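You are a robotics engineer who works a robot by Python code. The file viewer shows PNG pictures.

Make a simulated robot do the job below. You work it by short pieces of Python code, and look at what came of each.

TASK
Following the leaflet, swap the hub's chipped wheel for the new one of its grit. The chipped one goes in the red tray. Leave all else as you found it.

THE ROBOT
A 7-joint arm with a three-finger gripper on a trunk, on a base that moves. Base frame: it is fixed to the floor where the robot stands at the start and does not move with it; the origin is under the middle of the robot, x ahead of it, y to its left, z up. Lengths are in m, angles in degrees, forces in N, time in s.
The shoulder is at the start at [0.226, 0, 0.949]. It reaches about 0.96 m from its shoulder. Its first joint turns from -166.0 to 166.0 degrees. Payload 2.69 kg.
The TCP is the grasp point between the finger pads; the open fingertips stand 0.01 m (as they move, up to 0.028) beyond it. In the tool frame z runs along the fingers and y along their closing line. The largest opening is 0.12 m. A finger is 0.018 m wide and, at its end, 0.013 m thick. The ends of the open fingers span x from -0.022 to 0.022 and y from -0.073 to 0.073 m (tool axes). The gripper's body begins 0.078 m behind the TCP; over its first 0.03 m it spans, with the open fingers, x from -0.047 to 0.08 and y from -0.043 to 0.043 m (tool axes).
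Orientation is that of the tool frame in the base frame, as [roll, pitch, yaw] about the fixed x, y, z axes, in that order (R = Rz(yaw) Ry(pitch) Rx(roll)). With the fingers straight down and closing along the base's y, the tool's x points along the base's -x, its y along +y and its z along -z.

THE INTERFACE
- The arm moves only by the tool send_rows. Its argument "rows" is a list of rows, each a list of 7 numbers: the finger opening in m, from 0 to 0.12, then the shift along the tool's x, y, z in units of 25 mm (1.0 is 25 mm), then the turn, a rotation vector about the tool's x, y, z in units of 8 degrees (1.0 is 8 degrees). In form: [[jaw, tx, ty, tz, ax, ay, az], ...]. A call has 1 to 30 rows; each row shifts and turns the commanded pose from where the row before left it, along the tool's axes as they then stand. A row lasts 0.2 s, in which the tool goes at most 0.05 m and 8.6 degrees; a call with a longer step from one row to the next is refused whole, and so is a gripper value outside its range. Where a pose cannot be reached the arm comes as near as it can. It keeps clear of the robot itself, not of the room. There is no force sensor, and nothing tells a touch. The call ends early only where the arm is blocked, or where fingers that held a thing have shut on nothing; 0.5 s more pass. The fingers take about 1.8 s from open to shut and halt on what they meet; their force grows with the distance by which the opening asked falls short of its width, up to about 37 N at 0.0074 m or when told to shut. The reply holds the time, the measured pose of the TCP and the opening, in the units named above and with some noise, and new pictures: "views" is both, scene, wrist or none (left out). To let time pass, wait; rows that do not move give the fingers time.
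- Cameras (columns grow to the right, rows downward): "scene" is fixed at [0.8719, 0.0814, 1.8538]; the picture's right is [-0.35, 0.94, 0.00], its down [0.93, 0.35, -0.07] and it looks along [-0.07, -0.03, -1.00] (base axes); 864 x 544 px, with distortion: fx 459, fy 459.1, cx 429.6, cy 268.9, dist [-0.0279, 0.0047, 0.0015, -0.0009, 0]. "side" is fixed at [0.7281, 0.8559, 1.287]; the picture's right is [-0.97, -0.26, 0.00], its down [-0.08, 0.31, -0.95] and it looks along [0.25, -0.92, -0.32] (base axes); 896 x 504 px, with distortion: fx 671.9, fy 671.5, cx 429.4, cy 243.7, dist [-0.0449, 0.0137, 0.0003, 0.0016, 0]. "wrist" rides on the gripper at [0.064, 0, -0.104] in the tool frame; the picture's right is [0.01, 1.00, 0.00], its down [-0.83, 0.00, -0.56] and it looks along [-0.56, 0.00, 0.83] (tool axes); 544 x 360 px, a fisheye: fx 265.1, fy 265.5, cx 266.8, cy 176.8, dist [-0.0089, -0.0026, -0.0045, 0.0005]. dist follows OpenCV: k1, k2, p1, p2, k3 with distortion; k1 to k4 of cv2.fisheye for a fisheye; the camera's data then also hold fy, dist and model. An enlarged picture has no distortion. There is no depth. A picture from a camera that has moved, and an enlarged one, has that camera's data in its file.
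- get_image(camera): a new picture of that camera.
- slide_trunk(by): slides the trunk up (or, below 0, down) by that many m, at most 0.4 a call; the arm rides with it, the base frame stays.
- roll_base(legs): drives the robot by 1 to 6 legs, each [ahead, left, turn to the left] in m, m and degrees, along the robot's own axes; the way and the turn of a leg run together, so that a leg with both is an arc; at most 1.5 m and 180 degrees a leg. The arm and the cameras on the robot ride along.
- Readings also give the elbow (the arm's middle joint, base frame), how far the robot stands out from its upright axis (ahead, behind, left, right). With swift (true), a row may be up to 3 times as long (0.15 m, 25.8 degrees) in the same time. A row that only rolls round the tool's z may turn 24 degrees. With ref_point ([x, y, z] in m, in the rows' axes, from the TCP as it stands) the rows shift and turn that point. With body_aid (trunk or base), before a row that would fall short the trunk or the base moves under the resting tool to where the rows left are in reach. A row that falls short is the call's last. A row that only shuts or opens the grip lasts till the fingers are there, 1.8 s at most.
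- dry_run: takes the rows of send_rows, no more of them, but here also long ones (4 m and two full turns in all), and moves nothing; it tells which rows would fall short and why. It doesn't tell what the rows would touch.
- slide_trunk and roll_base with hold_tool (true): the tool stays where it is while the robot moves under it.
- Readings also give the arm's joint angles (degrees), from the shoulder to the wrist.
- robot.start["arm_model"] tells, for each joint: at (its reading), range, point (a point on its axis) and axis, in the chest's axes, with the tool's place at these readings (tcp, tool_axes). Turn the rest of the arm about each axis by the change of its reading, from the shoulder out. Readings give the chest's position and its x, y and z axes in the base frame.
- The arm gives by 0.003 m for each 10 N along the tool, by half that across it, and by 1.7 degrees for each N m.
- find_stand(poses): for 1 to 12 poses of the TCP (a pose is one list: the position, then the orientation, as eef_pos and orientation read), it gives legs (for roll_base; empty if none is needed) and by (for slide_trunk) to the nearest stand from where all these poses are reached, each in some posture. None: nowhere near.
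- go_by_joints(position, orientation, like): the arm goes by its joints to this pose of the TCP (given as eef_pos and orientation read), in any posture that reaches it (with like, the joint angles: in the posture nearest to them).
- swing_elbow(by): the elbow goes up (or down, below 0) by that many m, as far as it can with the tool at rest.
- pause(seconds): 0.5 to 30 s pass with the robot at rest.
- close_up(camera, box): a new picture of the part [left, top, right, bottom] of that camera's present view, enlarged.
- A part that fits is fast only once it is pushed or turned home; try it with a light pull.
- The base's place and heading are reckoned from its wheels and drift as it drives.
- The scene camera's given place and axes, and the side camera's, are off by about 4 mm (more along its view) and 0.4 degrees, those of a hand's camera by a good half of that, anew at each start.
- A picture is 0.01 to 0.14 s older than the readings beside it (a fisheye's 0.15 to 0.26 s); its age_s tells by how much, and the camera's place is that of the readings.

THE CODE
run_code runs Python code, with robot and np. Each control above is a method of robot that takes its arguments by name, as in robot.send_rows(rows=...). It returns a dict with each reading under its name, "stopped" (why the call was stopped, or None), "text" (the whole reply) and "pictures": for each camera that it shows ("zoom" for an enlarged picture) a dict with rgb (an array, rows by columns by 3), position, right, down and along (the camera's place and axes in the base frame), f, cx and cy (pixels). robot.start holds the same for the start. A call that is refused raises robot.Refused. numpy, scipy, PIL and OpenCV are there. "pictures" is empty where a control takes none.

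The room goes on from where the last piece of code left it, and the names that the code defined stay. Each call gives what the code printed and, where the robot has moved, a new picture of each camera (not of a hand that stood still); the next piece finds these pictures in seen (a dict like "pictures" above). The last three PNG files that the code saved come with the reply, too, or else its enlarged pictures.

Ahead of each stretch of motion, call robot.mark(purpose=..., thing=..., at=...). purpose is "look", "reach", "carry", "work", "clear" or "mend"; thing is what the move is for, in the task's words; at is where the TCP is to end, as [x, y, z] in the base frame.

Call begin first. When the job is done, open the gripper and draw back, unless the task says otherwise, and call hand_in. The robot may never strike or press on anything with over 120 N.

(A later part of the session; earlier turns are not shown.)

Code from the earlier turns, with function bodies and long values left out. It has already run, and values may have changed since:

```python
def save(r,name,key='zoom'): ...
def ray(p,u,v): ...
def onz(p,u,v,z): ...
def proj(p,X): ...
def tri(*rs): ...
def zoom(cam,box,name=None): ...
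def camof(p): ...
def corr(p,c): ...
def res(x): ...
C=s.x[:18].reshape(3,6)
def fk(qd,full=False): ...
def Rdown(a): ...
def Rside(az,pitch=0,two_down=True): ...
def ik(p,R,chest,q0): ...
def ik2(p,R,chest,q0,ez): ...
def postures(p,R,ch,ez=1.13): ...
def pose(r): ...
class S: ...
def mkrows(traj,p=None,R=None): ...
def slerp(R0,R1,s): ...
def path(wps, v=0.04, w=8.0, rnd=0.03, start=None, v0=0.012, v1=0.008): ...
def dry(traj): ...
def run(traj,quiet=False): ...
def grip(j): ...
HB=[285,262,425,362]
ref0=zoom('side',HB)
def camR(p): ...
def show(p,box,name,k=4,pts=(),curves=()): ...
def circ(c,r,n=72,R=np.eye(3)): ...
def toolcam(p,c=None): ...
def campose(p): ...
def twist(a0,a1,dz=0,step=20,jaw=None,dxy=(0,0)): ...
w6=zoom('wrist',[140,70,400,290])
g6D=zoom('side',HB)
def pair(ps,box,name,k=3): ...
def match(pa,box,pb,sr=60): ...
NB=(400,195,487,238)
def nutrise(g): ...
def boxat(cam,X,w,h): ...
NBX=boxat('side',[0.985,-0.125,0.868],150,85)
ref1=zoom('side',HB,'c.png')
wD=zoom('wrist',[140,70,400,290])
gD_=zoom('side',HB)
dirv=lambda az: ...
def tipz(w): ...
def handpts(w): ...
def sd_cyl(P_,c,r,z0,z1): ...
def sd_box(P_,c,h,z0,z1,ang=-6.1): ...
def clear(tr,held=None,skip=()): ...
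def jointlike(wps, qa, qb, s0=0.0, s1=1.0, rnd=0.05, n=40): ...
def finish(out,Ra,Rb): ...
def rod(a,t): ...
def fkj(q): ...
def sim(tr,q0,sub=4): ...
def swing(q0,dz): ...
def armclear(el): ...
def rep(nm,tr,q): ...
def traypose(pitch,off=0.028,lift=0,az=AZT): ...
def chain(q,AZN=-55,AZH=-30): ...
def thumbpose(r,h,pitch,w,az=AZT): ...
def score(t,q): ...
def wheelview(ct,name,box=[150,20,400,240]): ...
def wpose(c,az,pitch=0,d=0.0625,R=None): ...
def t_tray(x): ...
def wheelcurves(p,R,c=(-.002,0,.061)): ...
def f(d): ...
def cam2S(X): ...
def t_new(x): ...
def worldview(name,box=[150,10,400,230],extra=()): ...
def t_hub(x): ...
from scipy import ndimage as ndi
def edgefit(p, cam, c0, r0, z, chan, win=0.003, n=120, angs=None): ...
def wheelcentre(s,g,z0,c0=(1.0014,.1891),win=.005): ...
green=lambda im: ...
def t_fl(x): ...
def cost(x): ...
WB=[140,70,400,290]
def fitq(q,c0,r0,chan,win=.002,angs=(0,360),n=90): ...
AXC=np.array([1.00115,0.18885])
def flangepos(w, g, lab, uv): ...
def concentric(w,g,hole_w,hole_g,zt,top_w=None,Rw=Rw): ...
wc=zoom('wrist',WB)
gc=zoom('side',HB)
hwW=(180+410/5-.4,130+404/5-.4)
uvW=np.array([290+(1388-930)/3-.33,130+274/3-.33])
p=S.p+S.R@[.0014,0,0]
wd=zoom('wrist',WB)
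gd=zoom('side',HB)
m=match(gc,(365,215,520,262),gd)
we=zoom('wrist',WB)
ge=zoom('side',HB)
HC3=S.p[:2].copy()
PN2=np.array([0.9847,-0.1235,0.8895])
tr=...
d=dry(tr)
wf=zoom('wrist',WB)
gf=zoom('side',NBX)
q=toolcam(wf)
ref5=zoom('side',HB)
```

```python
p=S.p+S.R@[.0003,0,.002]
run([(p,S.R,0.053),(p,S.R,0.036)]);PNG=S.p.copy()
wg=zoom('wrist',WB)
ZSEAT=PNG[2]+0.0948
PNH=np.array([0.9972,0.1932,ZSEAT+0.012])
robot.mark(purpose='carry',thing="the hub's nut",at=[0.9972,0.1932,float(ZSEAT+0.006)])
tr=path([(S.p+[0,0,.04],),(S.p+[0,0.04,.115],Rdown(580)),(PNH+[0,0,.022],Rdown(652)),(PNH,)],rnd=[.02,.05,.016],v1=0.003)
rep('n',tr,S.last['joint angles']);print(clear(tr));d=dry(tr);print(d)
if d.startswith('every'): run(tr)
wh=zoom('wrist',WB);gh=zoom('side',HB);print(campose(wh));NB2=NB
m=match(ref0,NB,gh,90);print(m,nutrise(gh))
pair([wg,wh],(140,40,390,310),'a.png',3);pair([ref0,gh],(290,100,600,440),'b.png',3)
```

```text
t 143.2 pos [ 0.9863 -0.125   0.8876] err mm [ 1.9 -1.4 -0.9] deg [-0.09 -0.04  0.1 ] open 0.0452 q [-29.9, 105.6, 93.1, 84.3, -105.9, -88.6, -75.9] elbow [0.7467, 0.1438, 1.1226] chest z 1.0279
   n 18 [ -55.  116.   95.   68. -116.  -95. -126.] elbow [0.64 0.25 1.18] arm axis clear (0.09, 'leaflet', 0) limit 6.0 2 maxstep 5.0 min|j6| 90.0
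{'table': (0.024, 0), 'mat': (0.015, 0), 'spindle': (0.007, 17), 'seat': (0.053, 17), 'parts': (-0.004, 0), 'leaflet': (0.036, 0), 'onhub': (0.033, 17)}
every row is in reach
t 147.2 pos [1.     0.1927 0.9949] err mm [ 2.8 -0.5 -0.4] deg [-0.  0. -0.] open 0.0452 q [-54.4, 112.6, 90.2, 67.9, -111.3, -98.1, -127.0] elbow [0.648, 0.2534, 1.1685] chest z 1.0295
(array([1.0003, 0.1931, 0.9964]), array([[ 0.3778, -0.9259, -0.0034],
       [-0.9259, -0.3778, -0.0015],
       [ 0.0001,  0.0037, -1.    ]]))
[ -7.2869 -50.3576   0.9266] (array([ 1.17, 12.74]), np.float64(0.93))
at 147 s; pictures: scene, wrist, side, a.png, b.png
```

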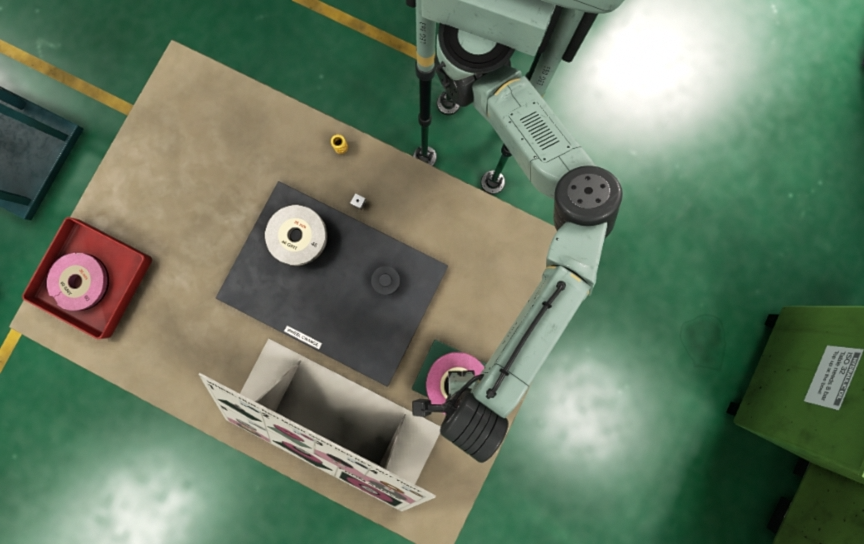

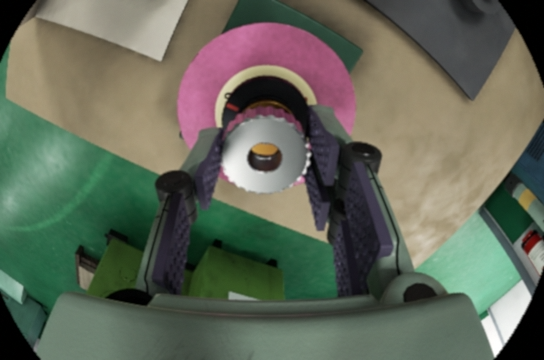

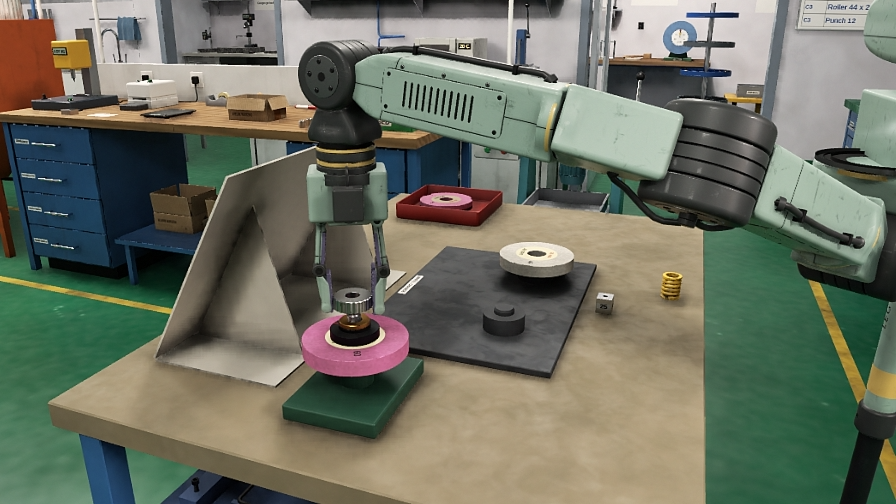

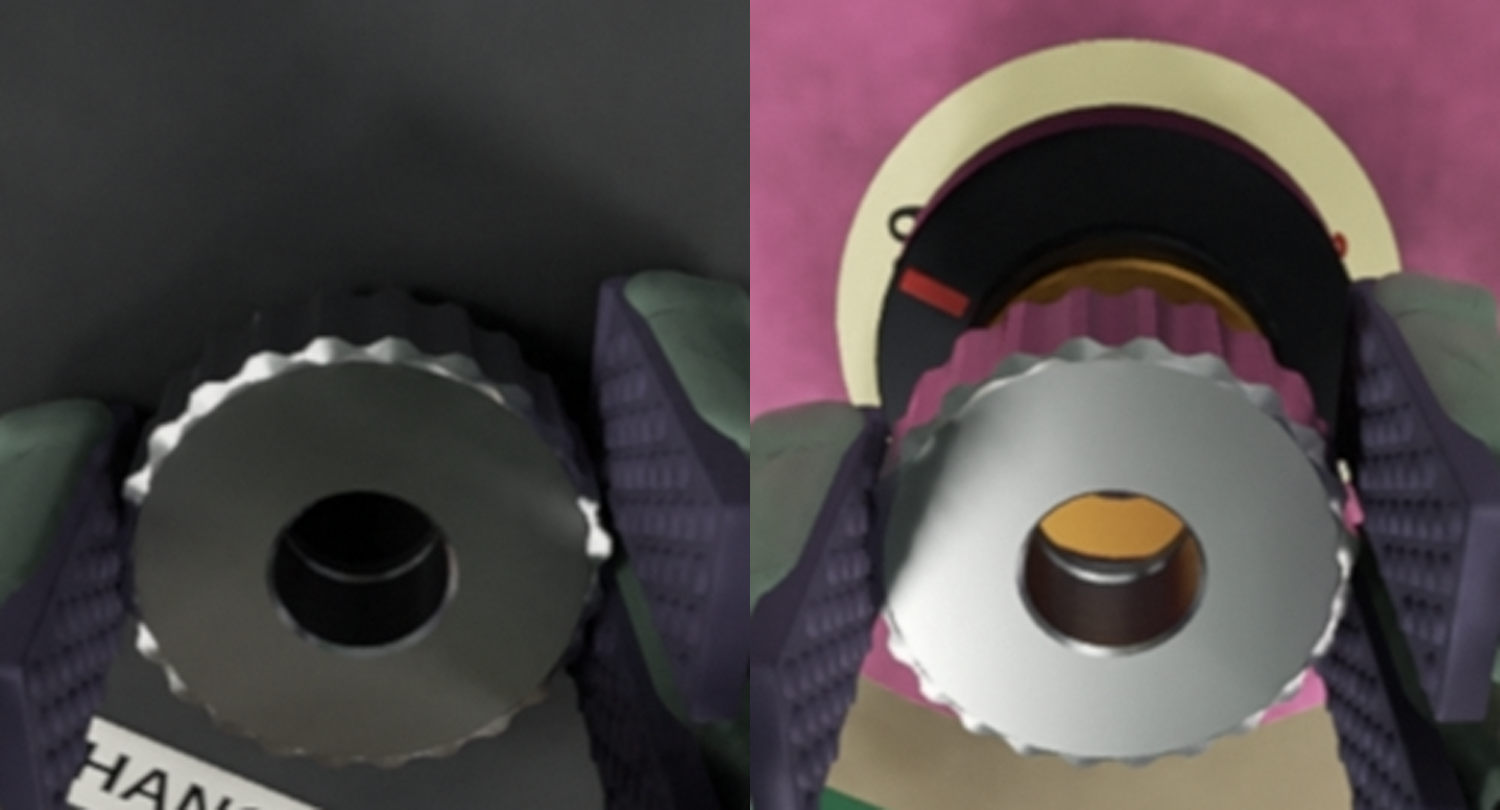

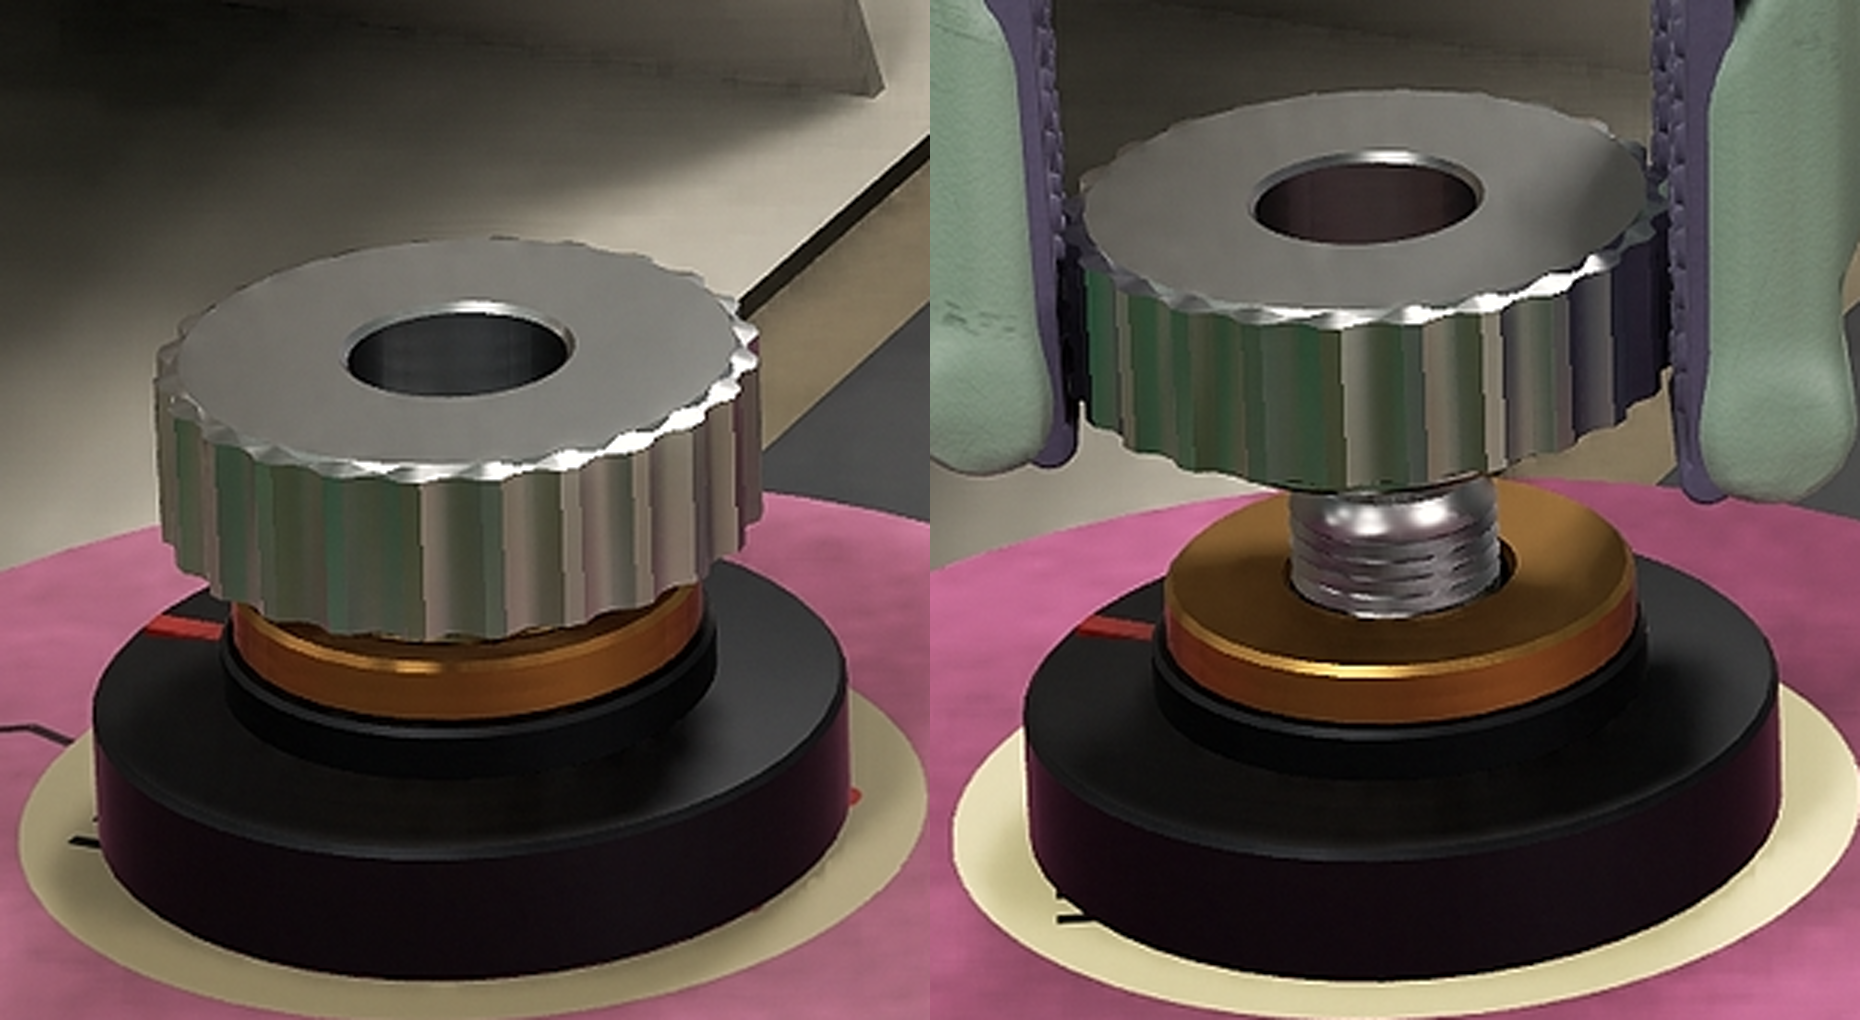

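```python
uvN=proj(corr(ref0,C[1]),[*AXC,.9682])
def nutpos(w,g,a,hole,zt,lab):
    Rw=Rdown(a);uv=uvN+match(ref0,NB,g,90)[:2];z=0.97;q=toolcam(w);hc=onz(q,*hole,zt);cl=np.array([0,0,0.])
    for it in range(6):
        zl=zt+(z-0.929);cl,inl=fitq(q,[0,0,zl],.0353,green,.003,(-70,70))
        xy=np.array(lab)+(Rw@(hc-cl))[:2]
        o,d=ray(corr(g,C[1]),*uv);t=((xy-o[:2])@d[:2])/(d[:2]@d[:2]);X=o+t*d;z=X[2]
    print('rise mm',round((z-.9682)*1000,2),'offset tool x,y',(Rw.T@np.r_[xy-AXC,0]*1000)[:2].round(2),'side y',round((Rw.T@np.r_[X[:2]-AXC,0])[1]*1000,2),'in hand',hc,round(inl,2))
nutpos(w6,g6D,302,(260.0,221.7),.0125,[1.0014,.1890])
hN=(260.3,230.3)
nutpos(wh,gh,292,hN,.0105,[1.0013,.1886])
show(w6,(210,180,310,270),'a.png',6,pts=[(260.0,221.7)]);show(wh,(210,180,310,270),'b.png',6,pts=[hN])
```

```text
rise mm 0.22 offset tool x,y [ 0.59 -0.09] side y 0.09 in hand [0.0016 0.     0.0125] 0.97
rise mm 13.24 offset tool x,y [-1.33 -0.85] side y -1.16 in hand [-0.0001  0.0001  0.0105] 0.96
at 147 s; pictures: a.png, b.png
```

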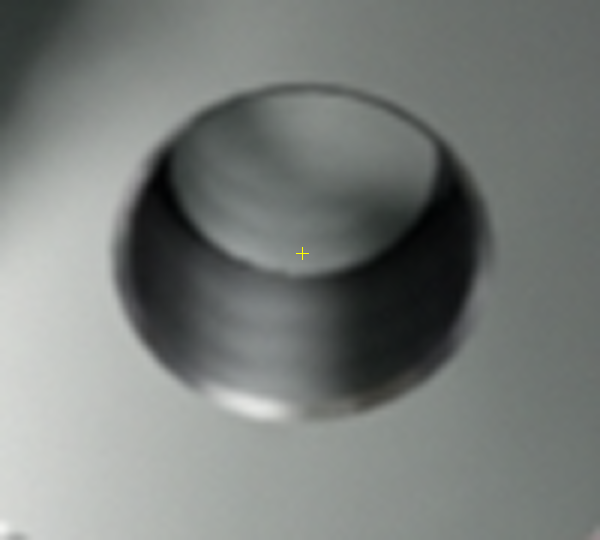

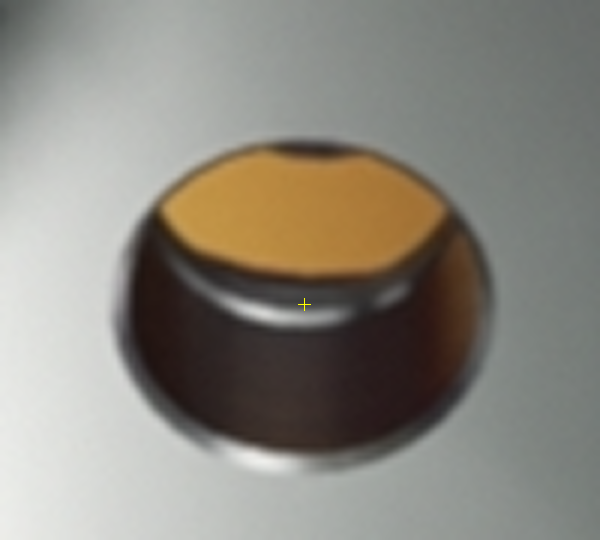

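```python
p=S.p+S.R@[.0016,.0010,0]
run([(p+[0,0,-.002],S.R,S.jaw),(p+[0,0,-.0042],S.R,S.jaw)])
wi=zoom('wrist',WB);gi=zoom('side',HB);nutpos(wi,gi,292,hN,.0105,[1.0013,.1886]);print(S.p,campose(wi))
pair([gh,gi],(290,100,600,440),'b.png',2)
```

```text
t 148.0 pos [0.9981 0.1907 0.9909] err mm [ 1.2 -0.6 -0.2] deg [-0.  0. -0.] open 0.0452 q [-54.6, 112.3, 90.2, 68.8, -111.1, -97.7, -127.5] elbow [0.6472, 0.2531, 1.1664] chest z 1.0295
rise mm 9.37 offset tool x,y [0.19 0.79] side y 0.58 in hand [-0.0001  0.0001  0.0105] 1.0
[0.9969 0.1913 0.9911] (array([0.9993, 0.1905, 0.9916]), array([[ 0.3774, -0.926 , -0.0018],
       [-0.926 , -0.3774, -0.0016],
       [ 0.0007,  0.0023, -1.    ]]))
at 148 s; pictures: scene, wrist, side, b.png
```

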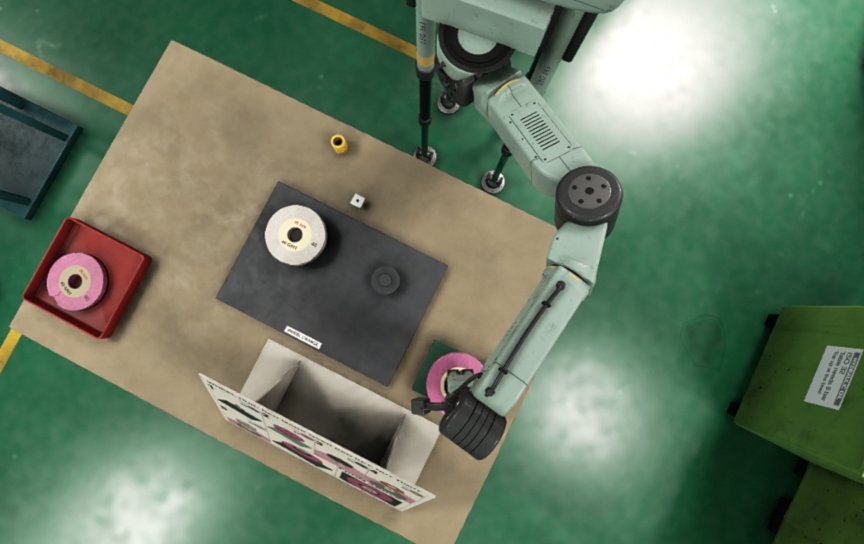

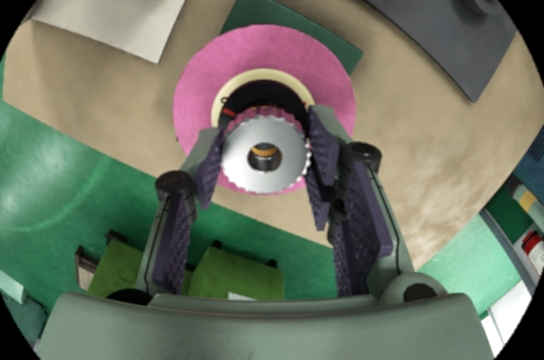

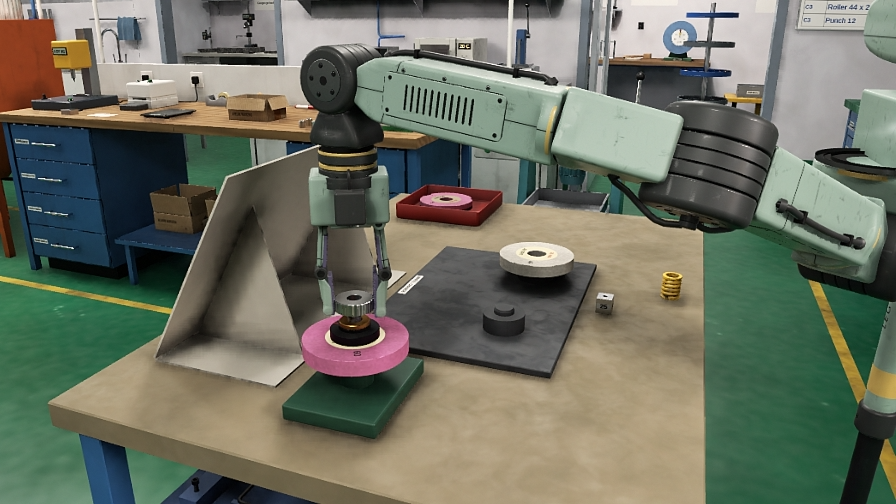

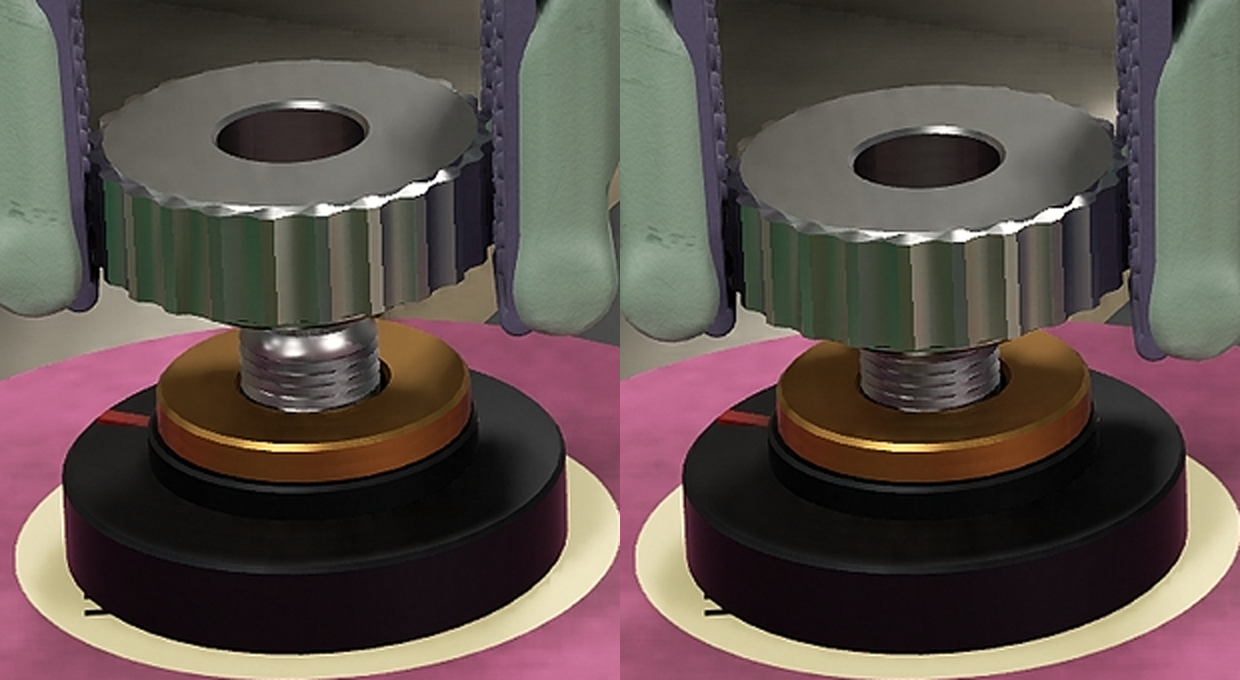

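```python
p=S.p+S.R@[.0002,-.0005,0]
run([(p+[0,0,-.002],S.R,S.jaw),(p+[0,0,-.0035],S.R,S.jaw),(p+[0,0,-.0048],S.R,S.jaw)])
wj=zoom('wrist',WB);gj=zoom('side',HB);nutpos(wj,gj,292,hN,.0105,[1.0013,.1886]);print(S.p,campose(wj),nutrise(gj))
pair([gi,gj],(290,100,600,440),'b.png',2);pair([wi,wj],(140,40,390,310),'a.png',2)
```

```text
t 148.9 pos [1.0008 0.1902 0.9878] err mm [ 3.4 -1.1  1.5] deg [-0.  0. -0.] open 0.0452 q [-54.6, 112.0, 90.3, 69.1, -110.9, -97.4, -127.7] elbow [0.6471, 0.2529, 1.1644] chest z 1.0296
rise mm 5.74 offset tool x,y [ 0.74 -0.  ] side y 0.03 in hand [-0.0001  0.0001  0.0105] 0.98
[0.9974 0.1913 0.9863] (array([0.9991, 0.1898, 0.9874]), array([[ 0.3771, -0.9262, -0.0012],
       [-0.9262, -0.377 , -0.0025],
       [ 0.0019,  0.0021, -1.    ]])) (array([-0.03,  6.08]), np.float64(0.96))
at 149 s; pictures: scene, wrist, side, b.png, a.png
```

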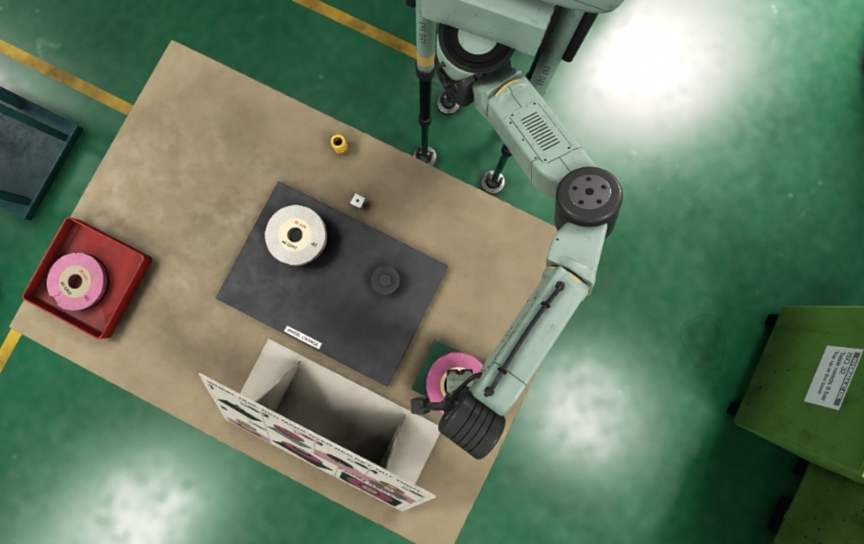

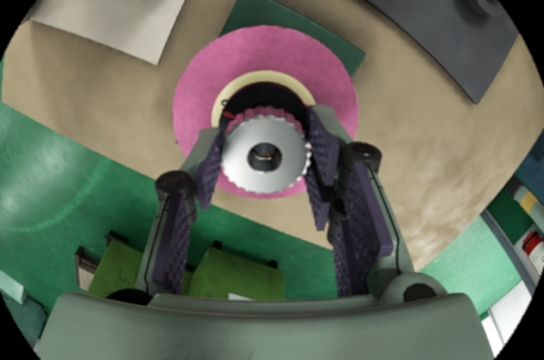

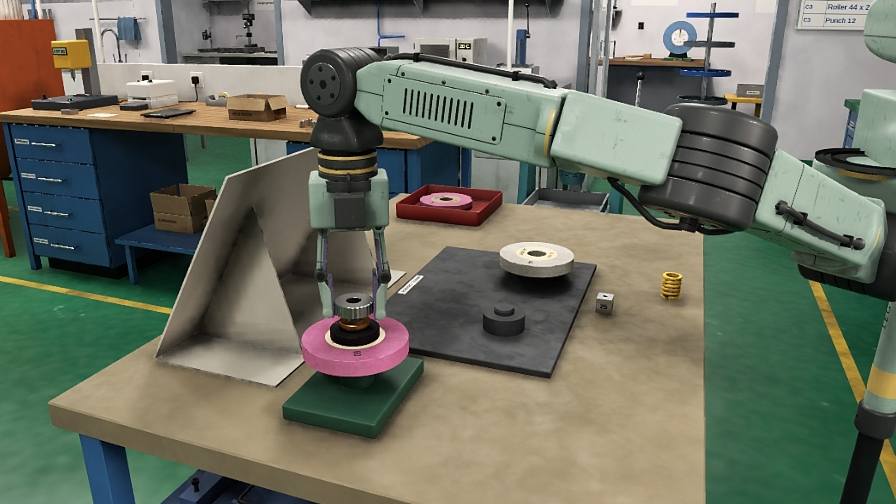

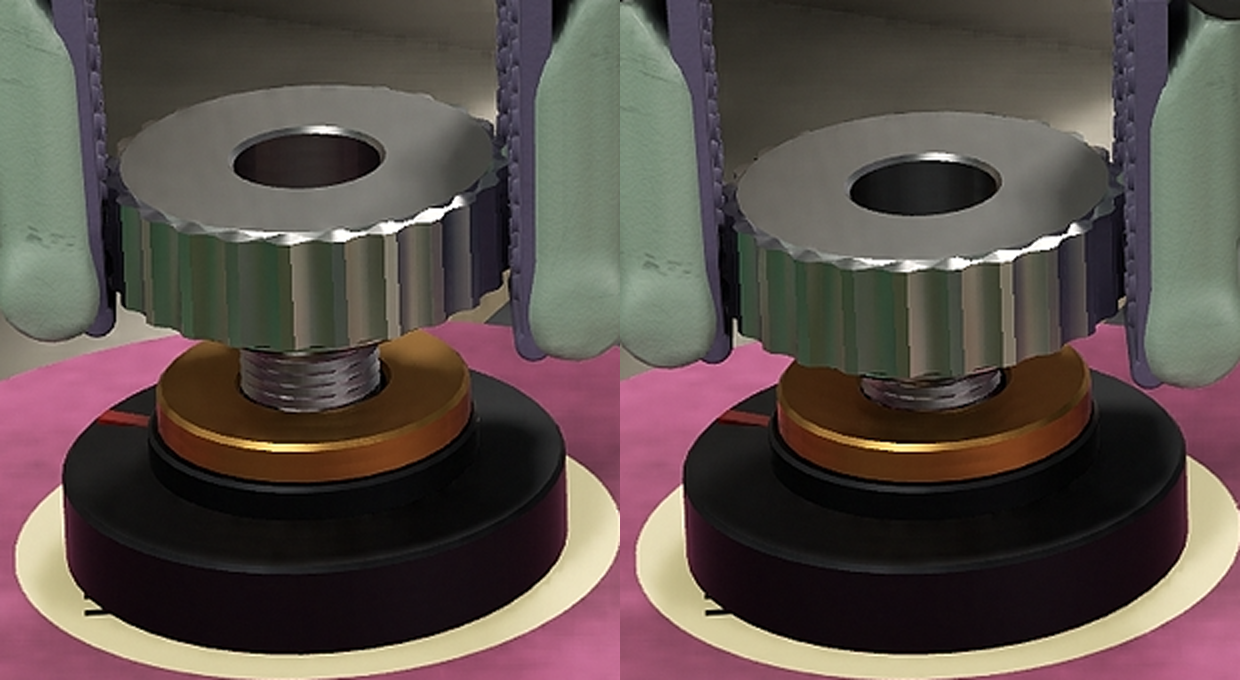

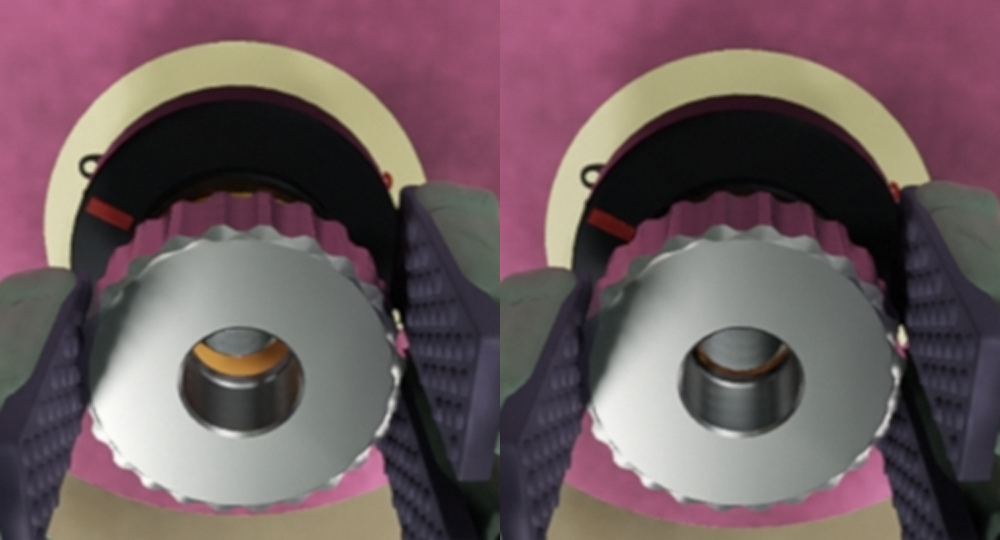

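```python
def axy(a): return np.array([0.9971,0.1923])+0.001*dirv(a)[:2]
def screw(a0,a1,z1,step=20,jaw=None,z0=None):
    n=int(np.ceil(abs(a1-a0)/step));z0=S.p[2] if z0 is None else z0
    return [(np.r_[axy(a0+(a1-a0)*s),z0+(z1-z0)*s],Rdown(a0+(a1-a0)*s),S.jaw if jaw is None else jaw) for s in np.linspace(0,1,n+1)[1:]]
robot.mark(purpose='work',thing="the hub's nut",at=[0.9971,0.1923,0.983])
run(screw(652,472,S.p[2]-.0009,step=18))
wk=zoom('wrist',WB);gk=zoom('side',HB);print(nutrise(gk),S.p)
pair([gj,gk],(290,100,600,440),'b.png',2);pair([wj,wk],(140,40,390,310),'a.png',2)
```

```text
t 151.3 pos [0.9986 0.191  0.9857] err mm [ 1.9 -2.2  0.3] deg [ 0.04 -0.09 -0.4 ] open 0.0452 q [-54.0, 103.8, 78.6, 69.3, -99.2, -105.2, 50.7] elbow [0.659, 0.2647, 1.1219] chest z 1.0296
(array([-0.03,  5.31]), np.float64(0.96)) [0.9967 0.1932 0.9854]
at 151 s; pictures: scene, wrist, side, b.png, a.png
```

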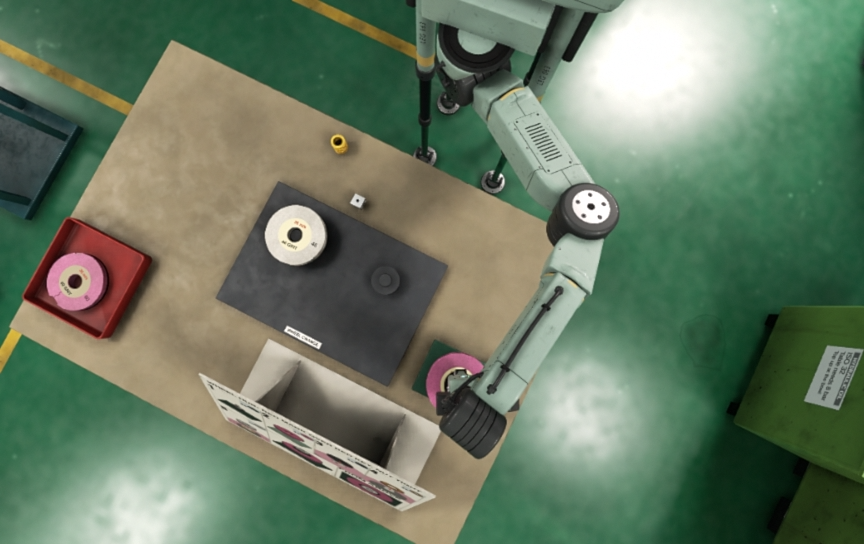

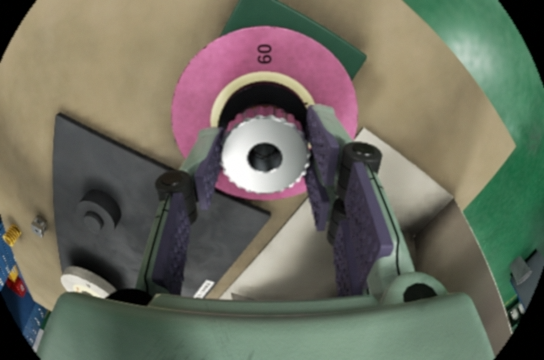

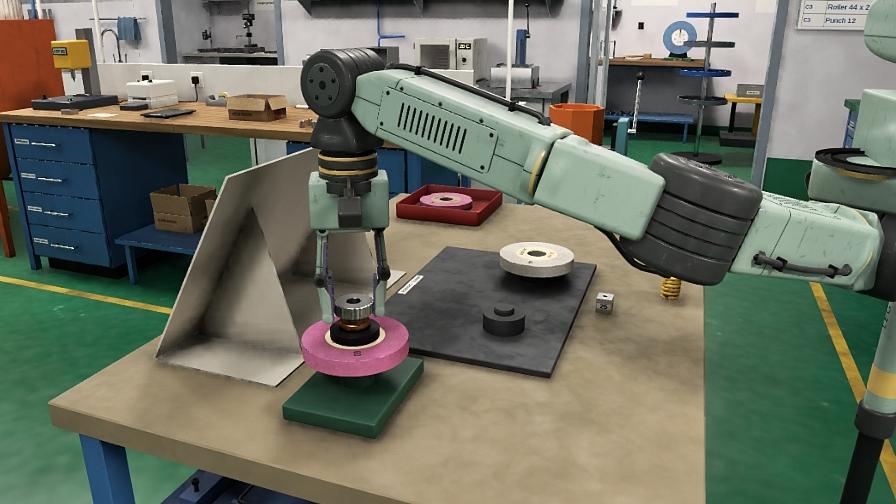

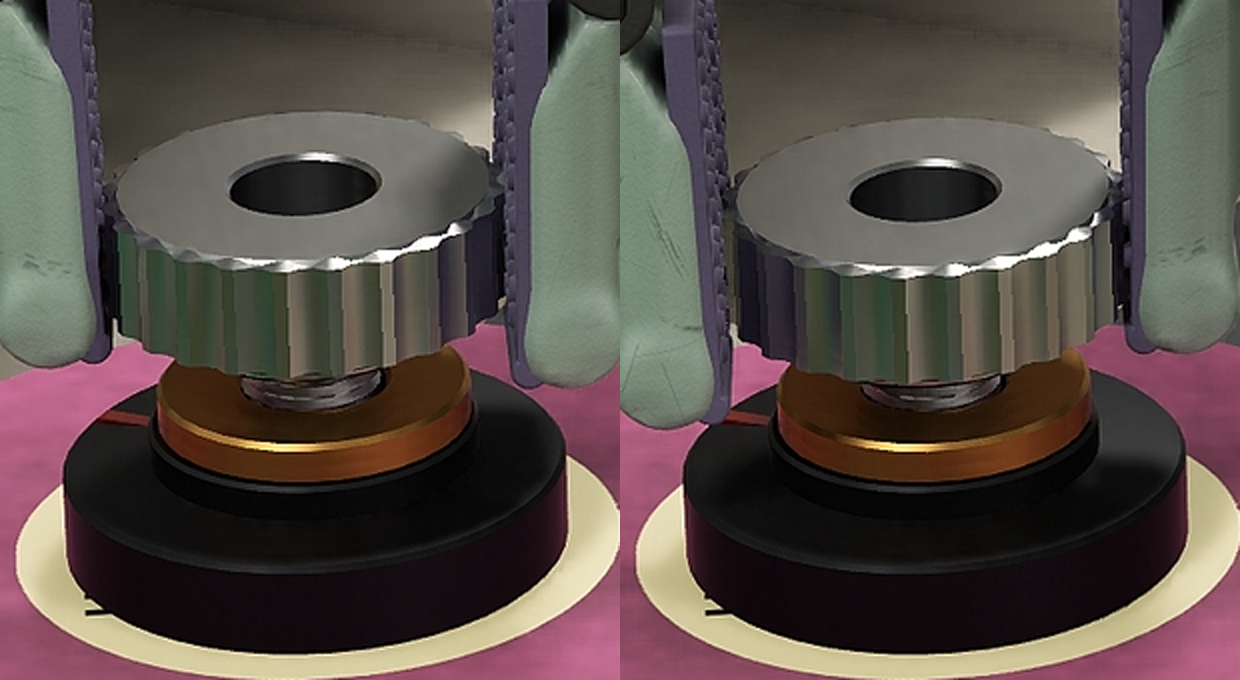

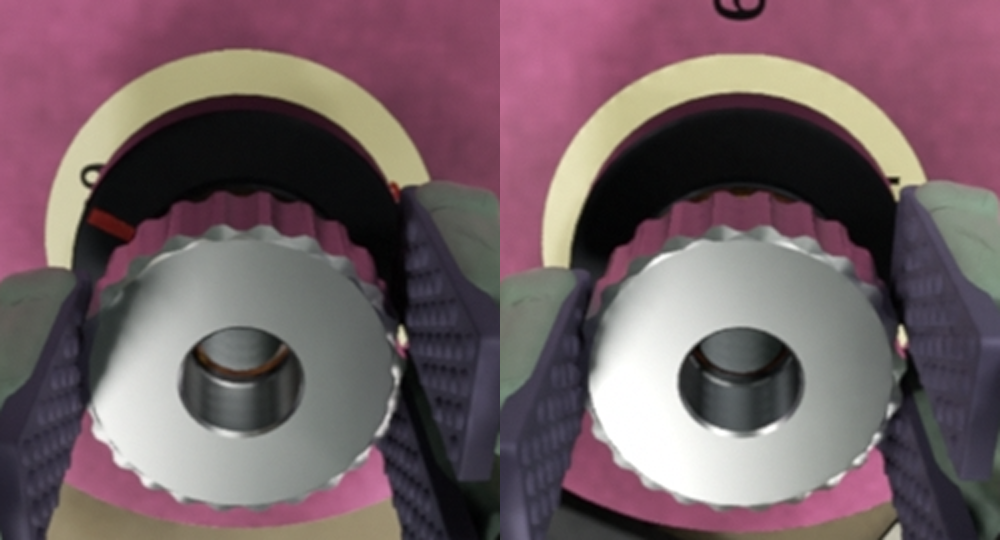

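```python
run(screw(472,365,S.p[2]-.0003,step=21));rise=5.31-107/240
def regrip(a0,a1,rise):
    tr=[(S.p,S.R,0.058)]+screw(a0,a1,0.9826+rise/1000,step=23,jaw=0.058);tr+=[(tr[-1][0],tr[-1][1],0.036)]
    return run(tr)
ws=[]
for k in range(3):
    if not regrip(365,680,rise): break
    g=zoom('side',HB);nr=nutrise(g);print('measured',nr,'expected',round(rise,2));ws.append(zoom('wrist',WB))
    if abs(nr[0][1]-rise)>0.35: break
    if not run(screw(680,365,S.p[2]-.0016,step=21)): break
    rise-=315/240
ws.append(zoom('wrist',WB))
pair(ws,(160,100,360,310),'a.png',2);pair([g],(290,100,600,440),'b.png',2);print(rise)
```

```text
t 152.8 pos [0.9999 0.1907 0.9869] err mm [ 1.8 -1.7  1.8] deg [-0.18 -0.22 -0.  ] open 0.0452 q [-53.9, 103.3, 77.9, 69.3, -98.5, -105.6, 157.2] elbow [0.6635, 0.2631, 1.1189] chest z 1.0293
t 158.0 pos [0.9996 0.1916 0.9884] err mm [ 1.7 -0.1  0.9] deg [0.05 0.22 0.2 ] open 0.0452 q [-54.5, 114.0, 93.2, 68.9, -113.5, -95.8, -154.8] elbow [0.6494, 0.2504, 1.1731] chest z 1.0293
measured (array([-0.06,  4.82]), np.float64(0.83)) expected 4.86
t 161.4 pos [0.9996 0.1908 0.9857] err mm [ 1.5 -1.6 -0.2] deg [-0.22  0.18  0.  ] open 0.0452 q [-53.8, 103.3, 78.1, 69.0, -98.8, -105.8, 157.4] elbow [0.6616, 0.2627, 1.1176] chest z 1.0295
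t 166.2 pos [0.9989 0.1895 0.9868] err mm [ 1.  -2.2  0.6] deg [-0.08  0.06  0.2 ] open 0.0452 q [-54.5, 114.2, 93.7, 69.0, -113.9, -95.3, -154.9] elbow [0.6449, 0.2528, 1.1751] chest z 1.0297
measured (array([-0.03,  3.5 ]), np.float64(0.83)) expected 3.55
t 169.8 pos [1.001  0.1911 0.9852] err mm [ 2.9 -1.3  0.6] deg [-0.1  -0.01 -0.3 ] open 0.0452 q [-53.8, 103.7, 78.6, 69.0, -99.1, -105.3, 157.5] elbow [0.6589, 0.2639, 1.1202] chest z 1.0288
t 174.3 pos [1.0009 0.191  0.9849] err mm [ 3.  -0.7  0.1] deg [ 0.19  0.23 -0.  ] open 0.0449 q [-54.4, 114.7, 94.7, 69.1, -114.6, -94.8, -154.6] elbow [0.6443, 0.2486, 1.1756] chest z 1.0292
measured (array([0.  , 2.21]), np.float64(0.83)) expected 2.24
t 177.7 pos [0.9992 0.1906 0.9835] err mm [ 1.1 -1.8  0.3] deg [0. 0. 0.] open 0.0449 q [-53.8, 103.2, 78.3, 69.2, -98.6, -105.5, 157.3] elbow [0.6601, 0.2637, 1.1194] chest z 1.0293
0.9266666666666659
at 178 s; pictures: scene, wrist, side, a.png, b.png
```

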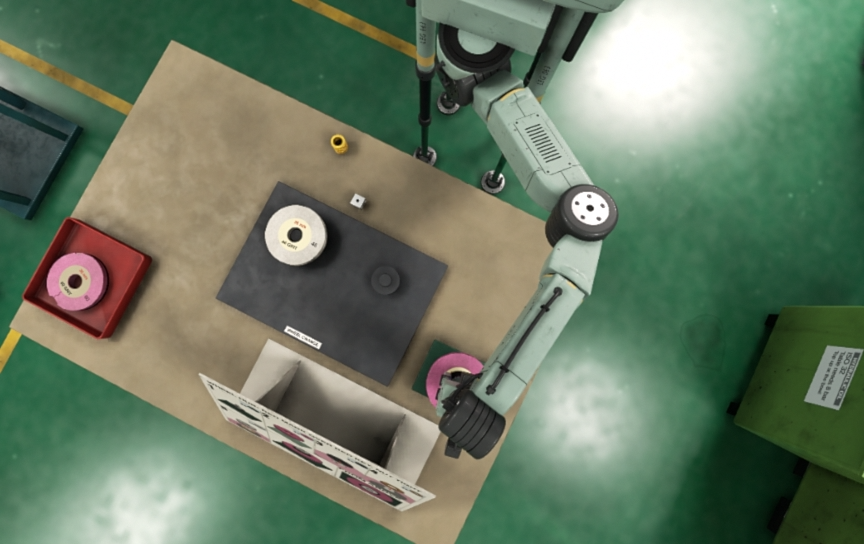

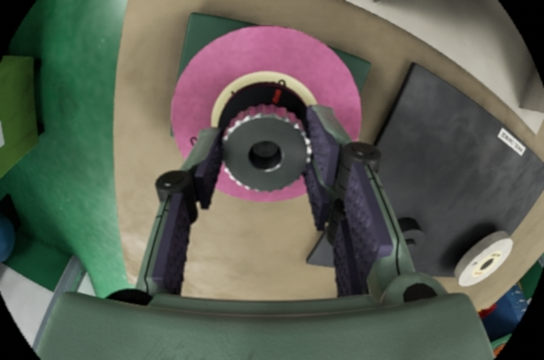

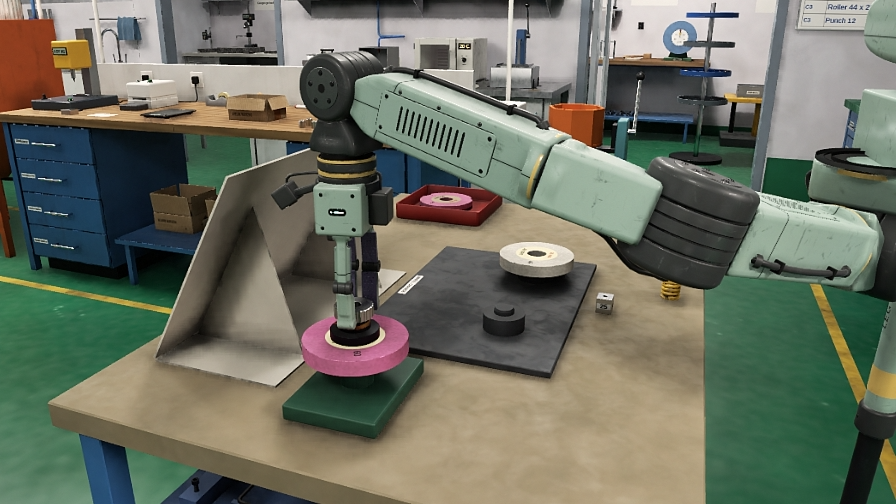

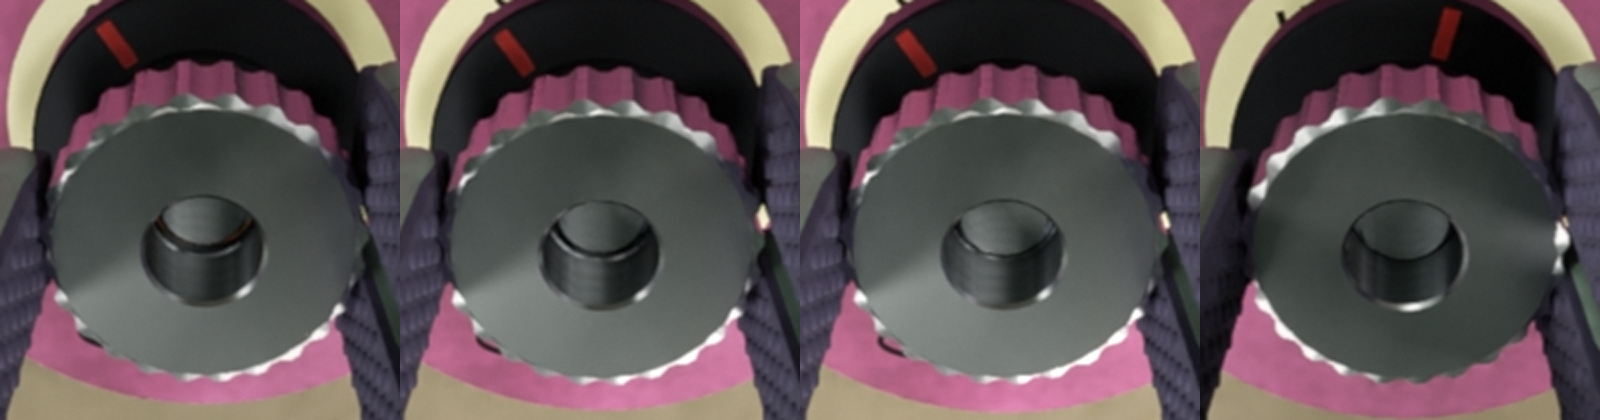

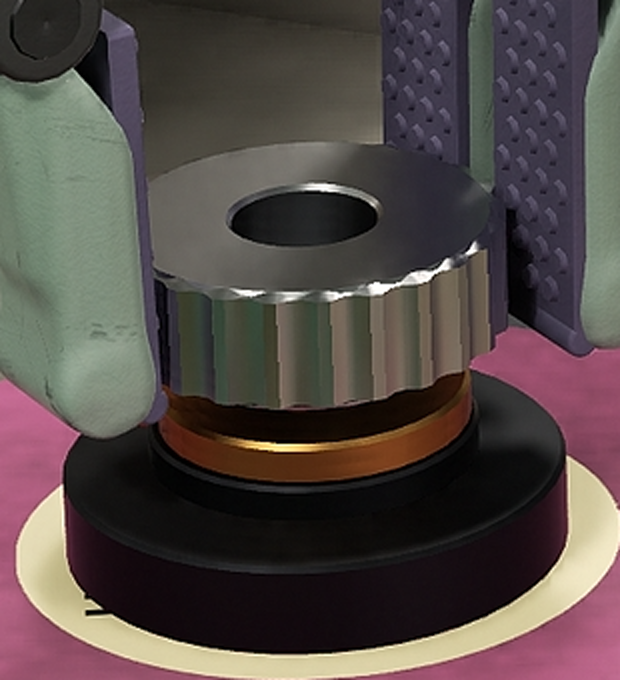

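```python
def flute(w,hole):
    q=toolcam(w);c=onz(q,*hole,.012);a=np.radians(np.linspace(-52.5,52.5,211));im=w['rgb'].astype(float)[...,1]
    v=0
    for r in (.0217,.0222,.0227):
        uv=proj(q,c+[0,0,.0007]+r*np.stack([np.cos(a),np.sin(a),0*a],1));v=v+ndi.map_coordinates(im,[uv[:,1],uv[:,0]],order=1)
    v=v-ndi.uniform_filter1d(v,30);z=(v*np.hanning(len(v))*np.exp(24j*a)).sum();return round(float(np.degrees(np.angle(z))/24),1),round(float(abs(z)))
regrip(365,680,rise)
g=zoom('side',HB);print(nutrise(g));w0=zoom('wrist',WB);hF=np.array(hN)+match(wj,(222,196,300,264),w0,15)[:2];print(hF,flute(w0,hF))
run(screw(680,478,S.p[2]-.001,step=19));ang=478
w1_=zoom('wrist',WB);g=zoom('side',HB);print(nutrise(g),flute(w1_,hF))
pair([w0,w1_],(160,100,360,310),'a.png',3);pair([ref0,g],(290,150,600,440),'b.png',3)
```

```text
t 182.7 pos [0.9991 0.1903 0.9835] err mm [ 1.2 -1.4 -0. ] deg [ 0.01 -0.14  0.3 ] open 0.0451 q [-54.6, 114.7, 94.8, 69.7, -114.6, -94.2, -155.0] elbow [0.6434, 0.2475, 1.1763] chest z 1.0291
(array([-0.08,  0.84]), np.float64(0.8))
[258.3671 226.7591] (-3.0, 2645)
t 185.4 pos [0.9985 0.1902 0.9818] err mm [ 1.9 -3.  -0.7] deg [-0.09  0.18 -0.3 ] open 0.0447 q [-54.3, 104.6, 80.4, 69.4, -100.9, -103.9, 44.8] elbow [0.659, 0.2595, 1.124] chest z 1.0288
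(array([-0.03,  0.04]), np.float64(0.96)) (-3.6, 2807)
at 185 s; pictures: scene, wrist, side, a.png, b.png
```

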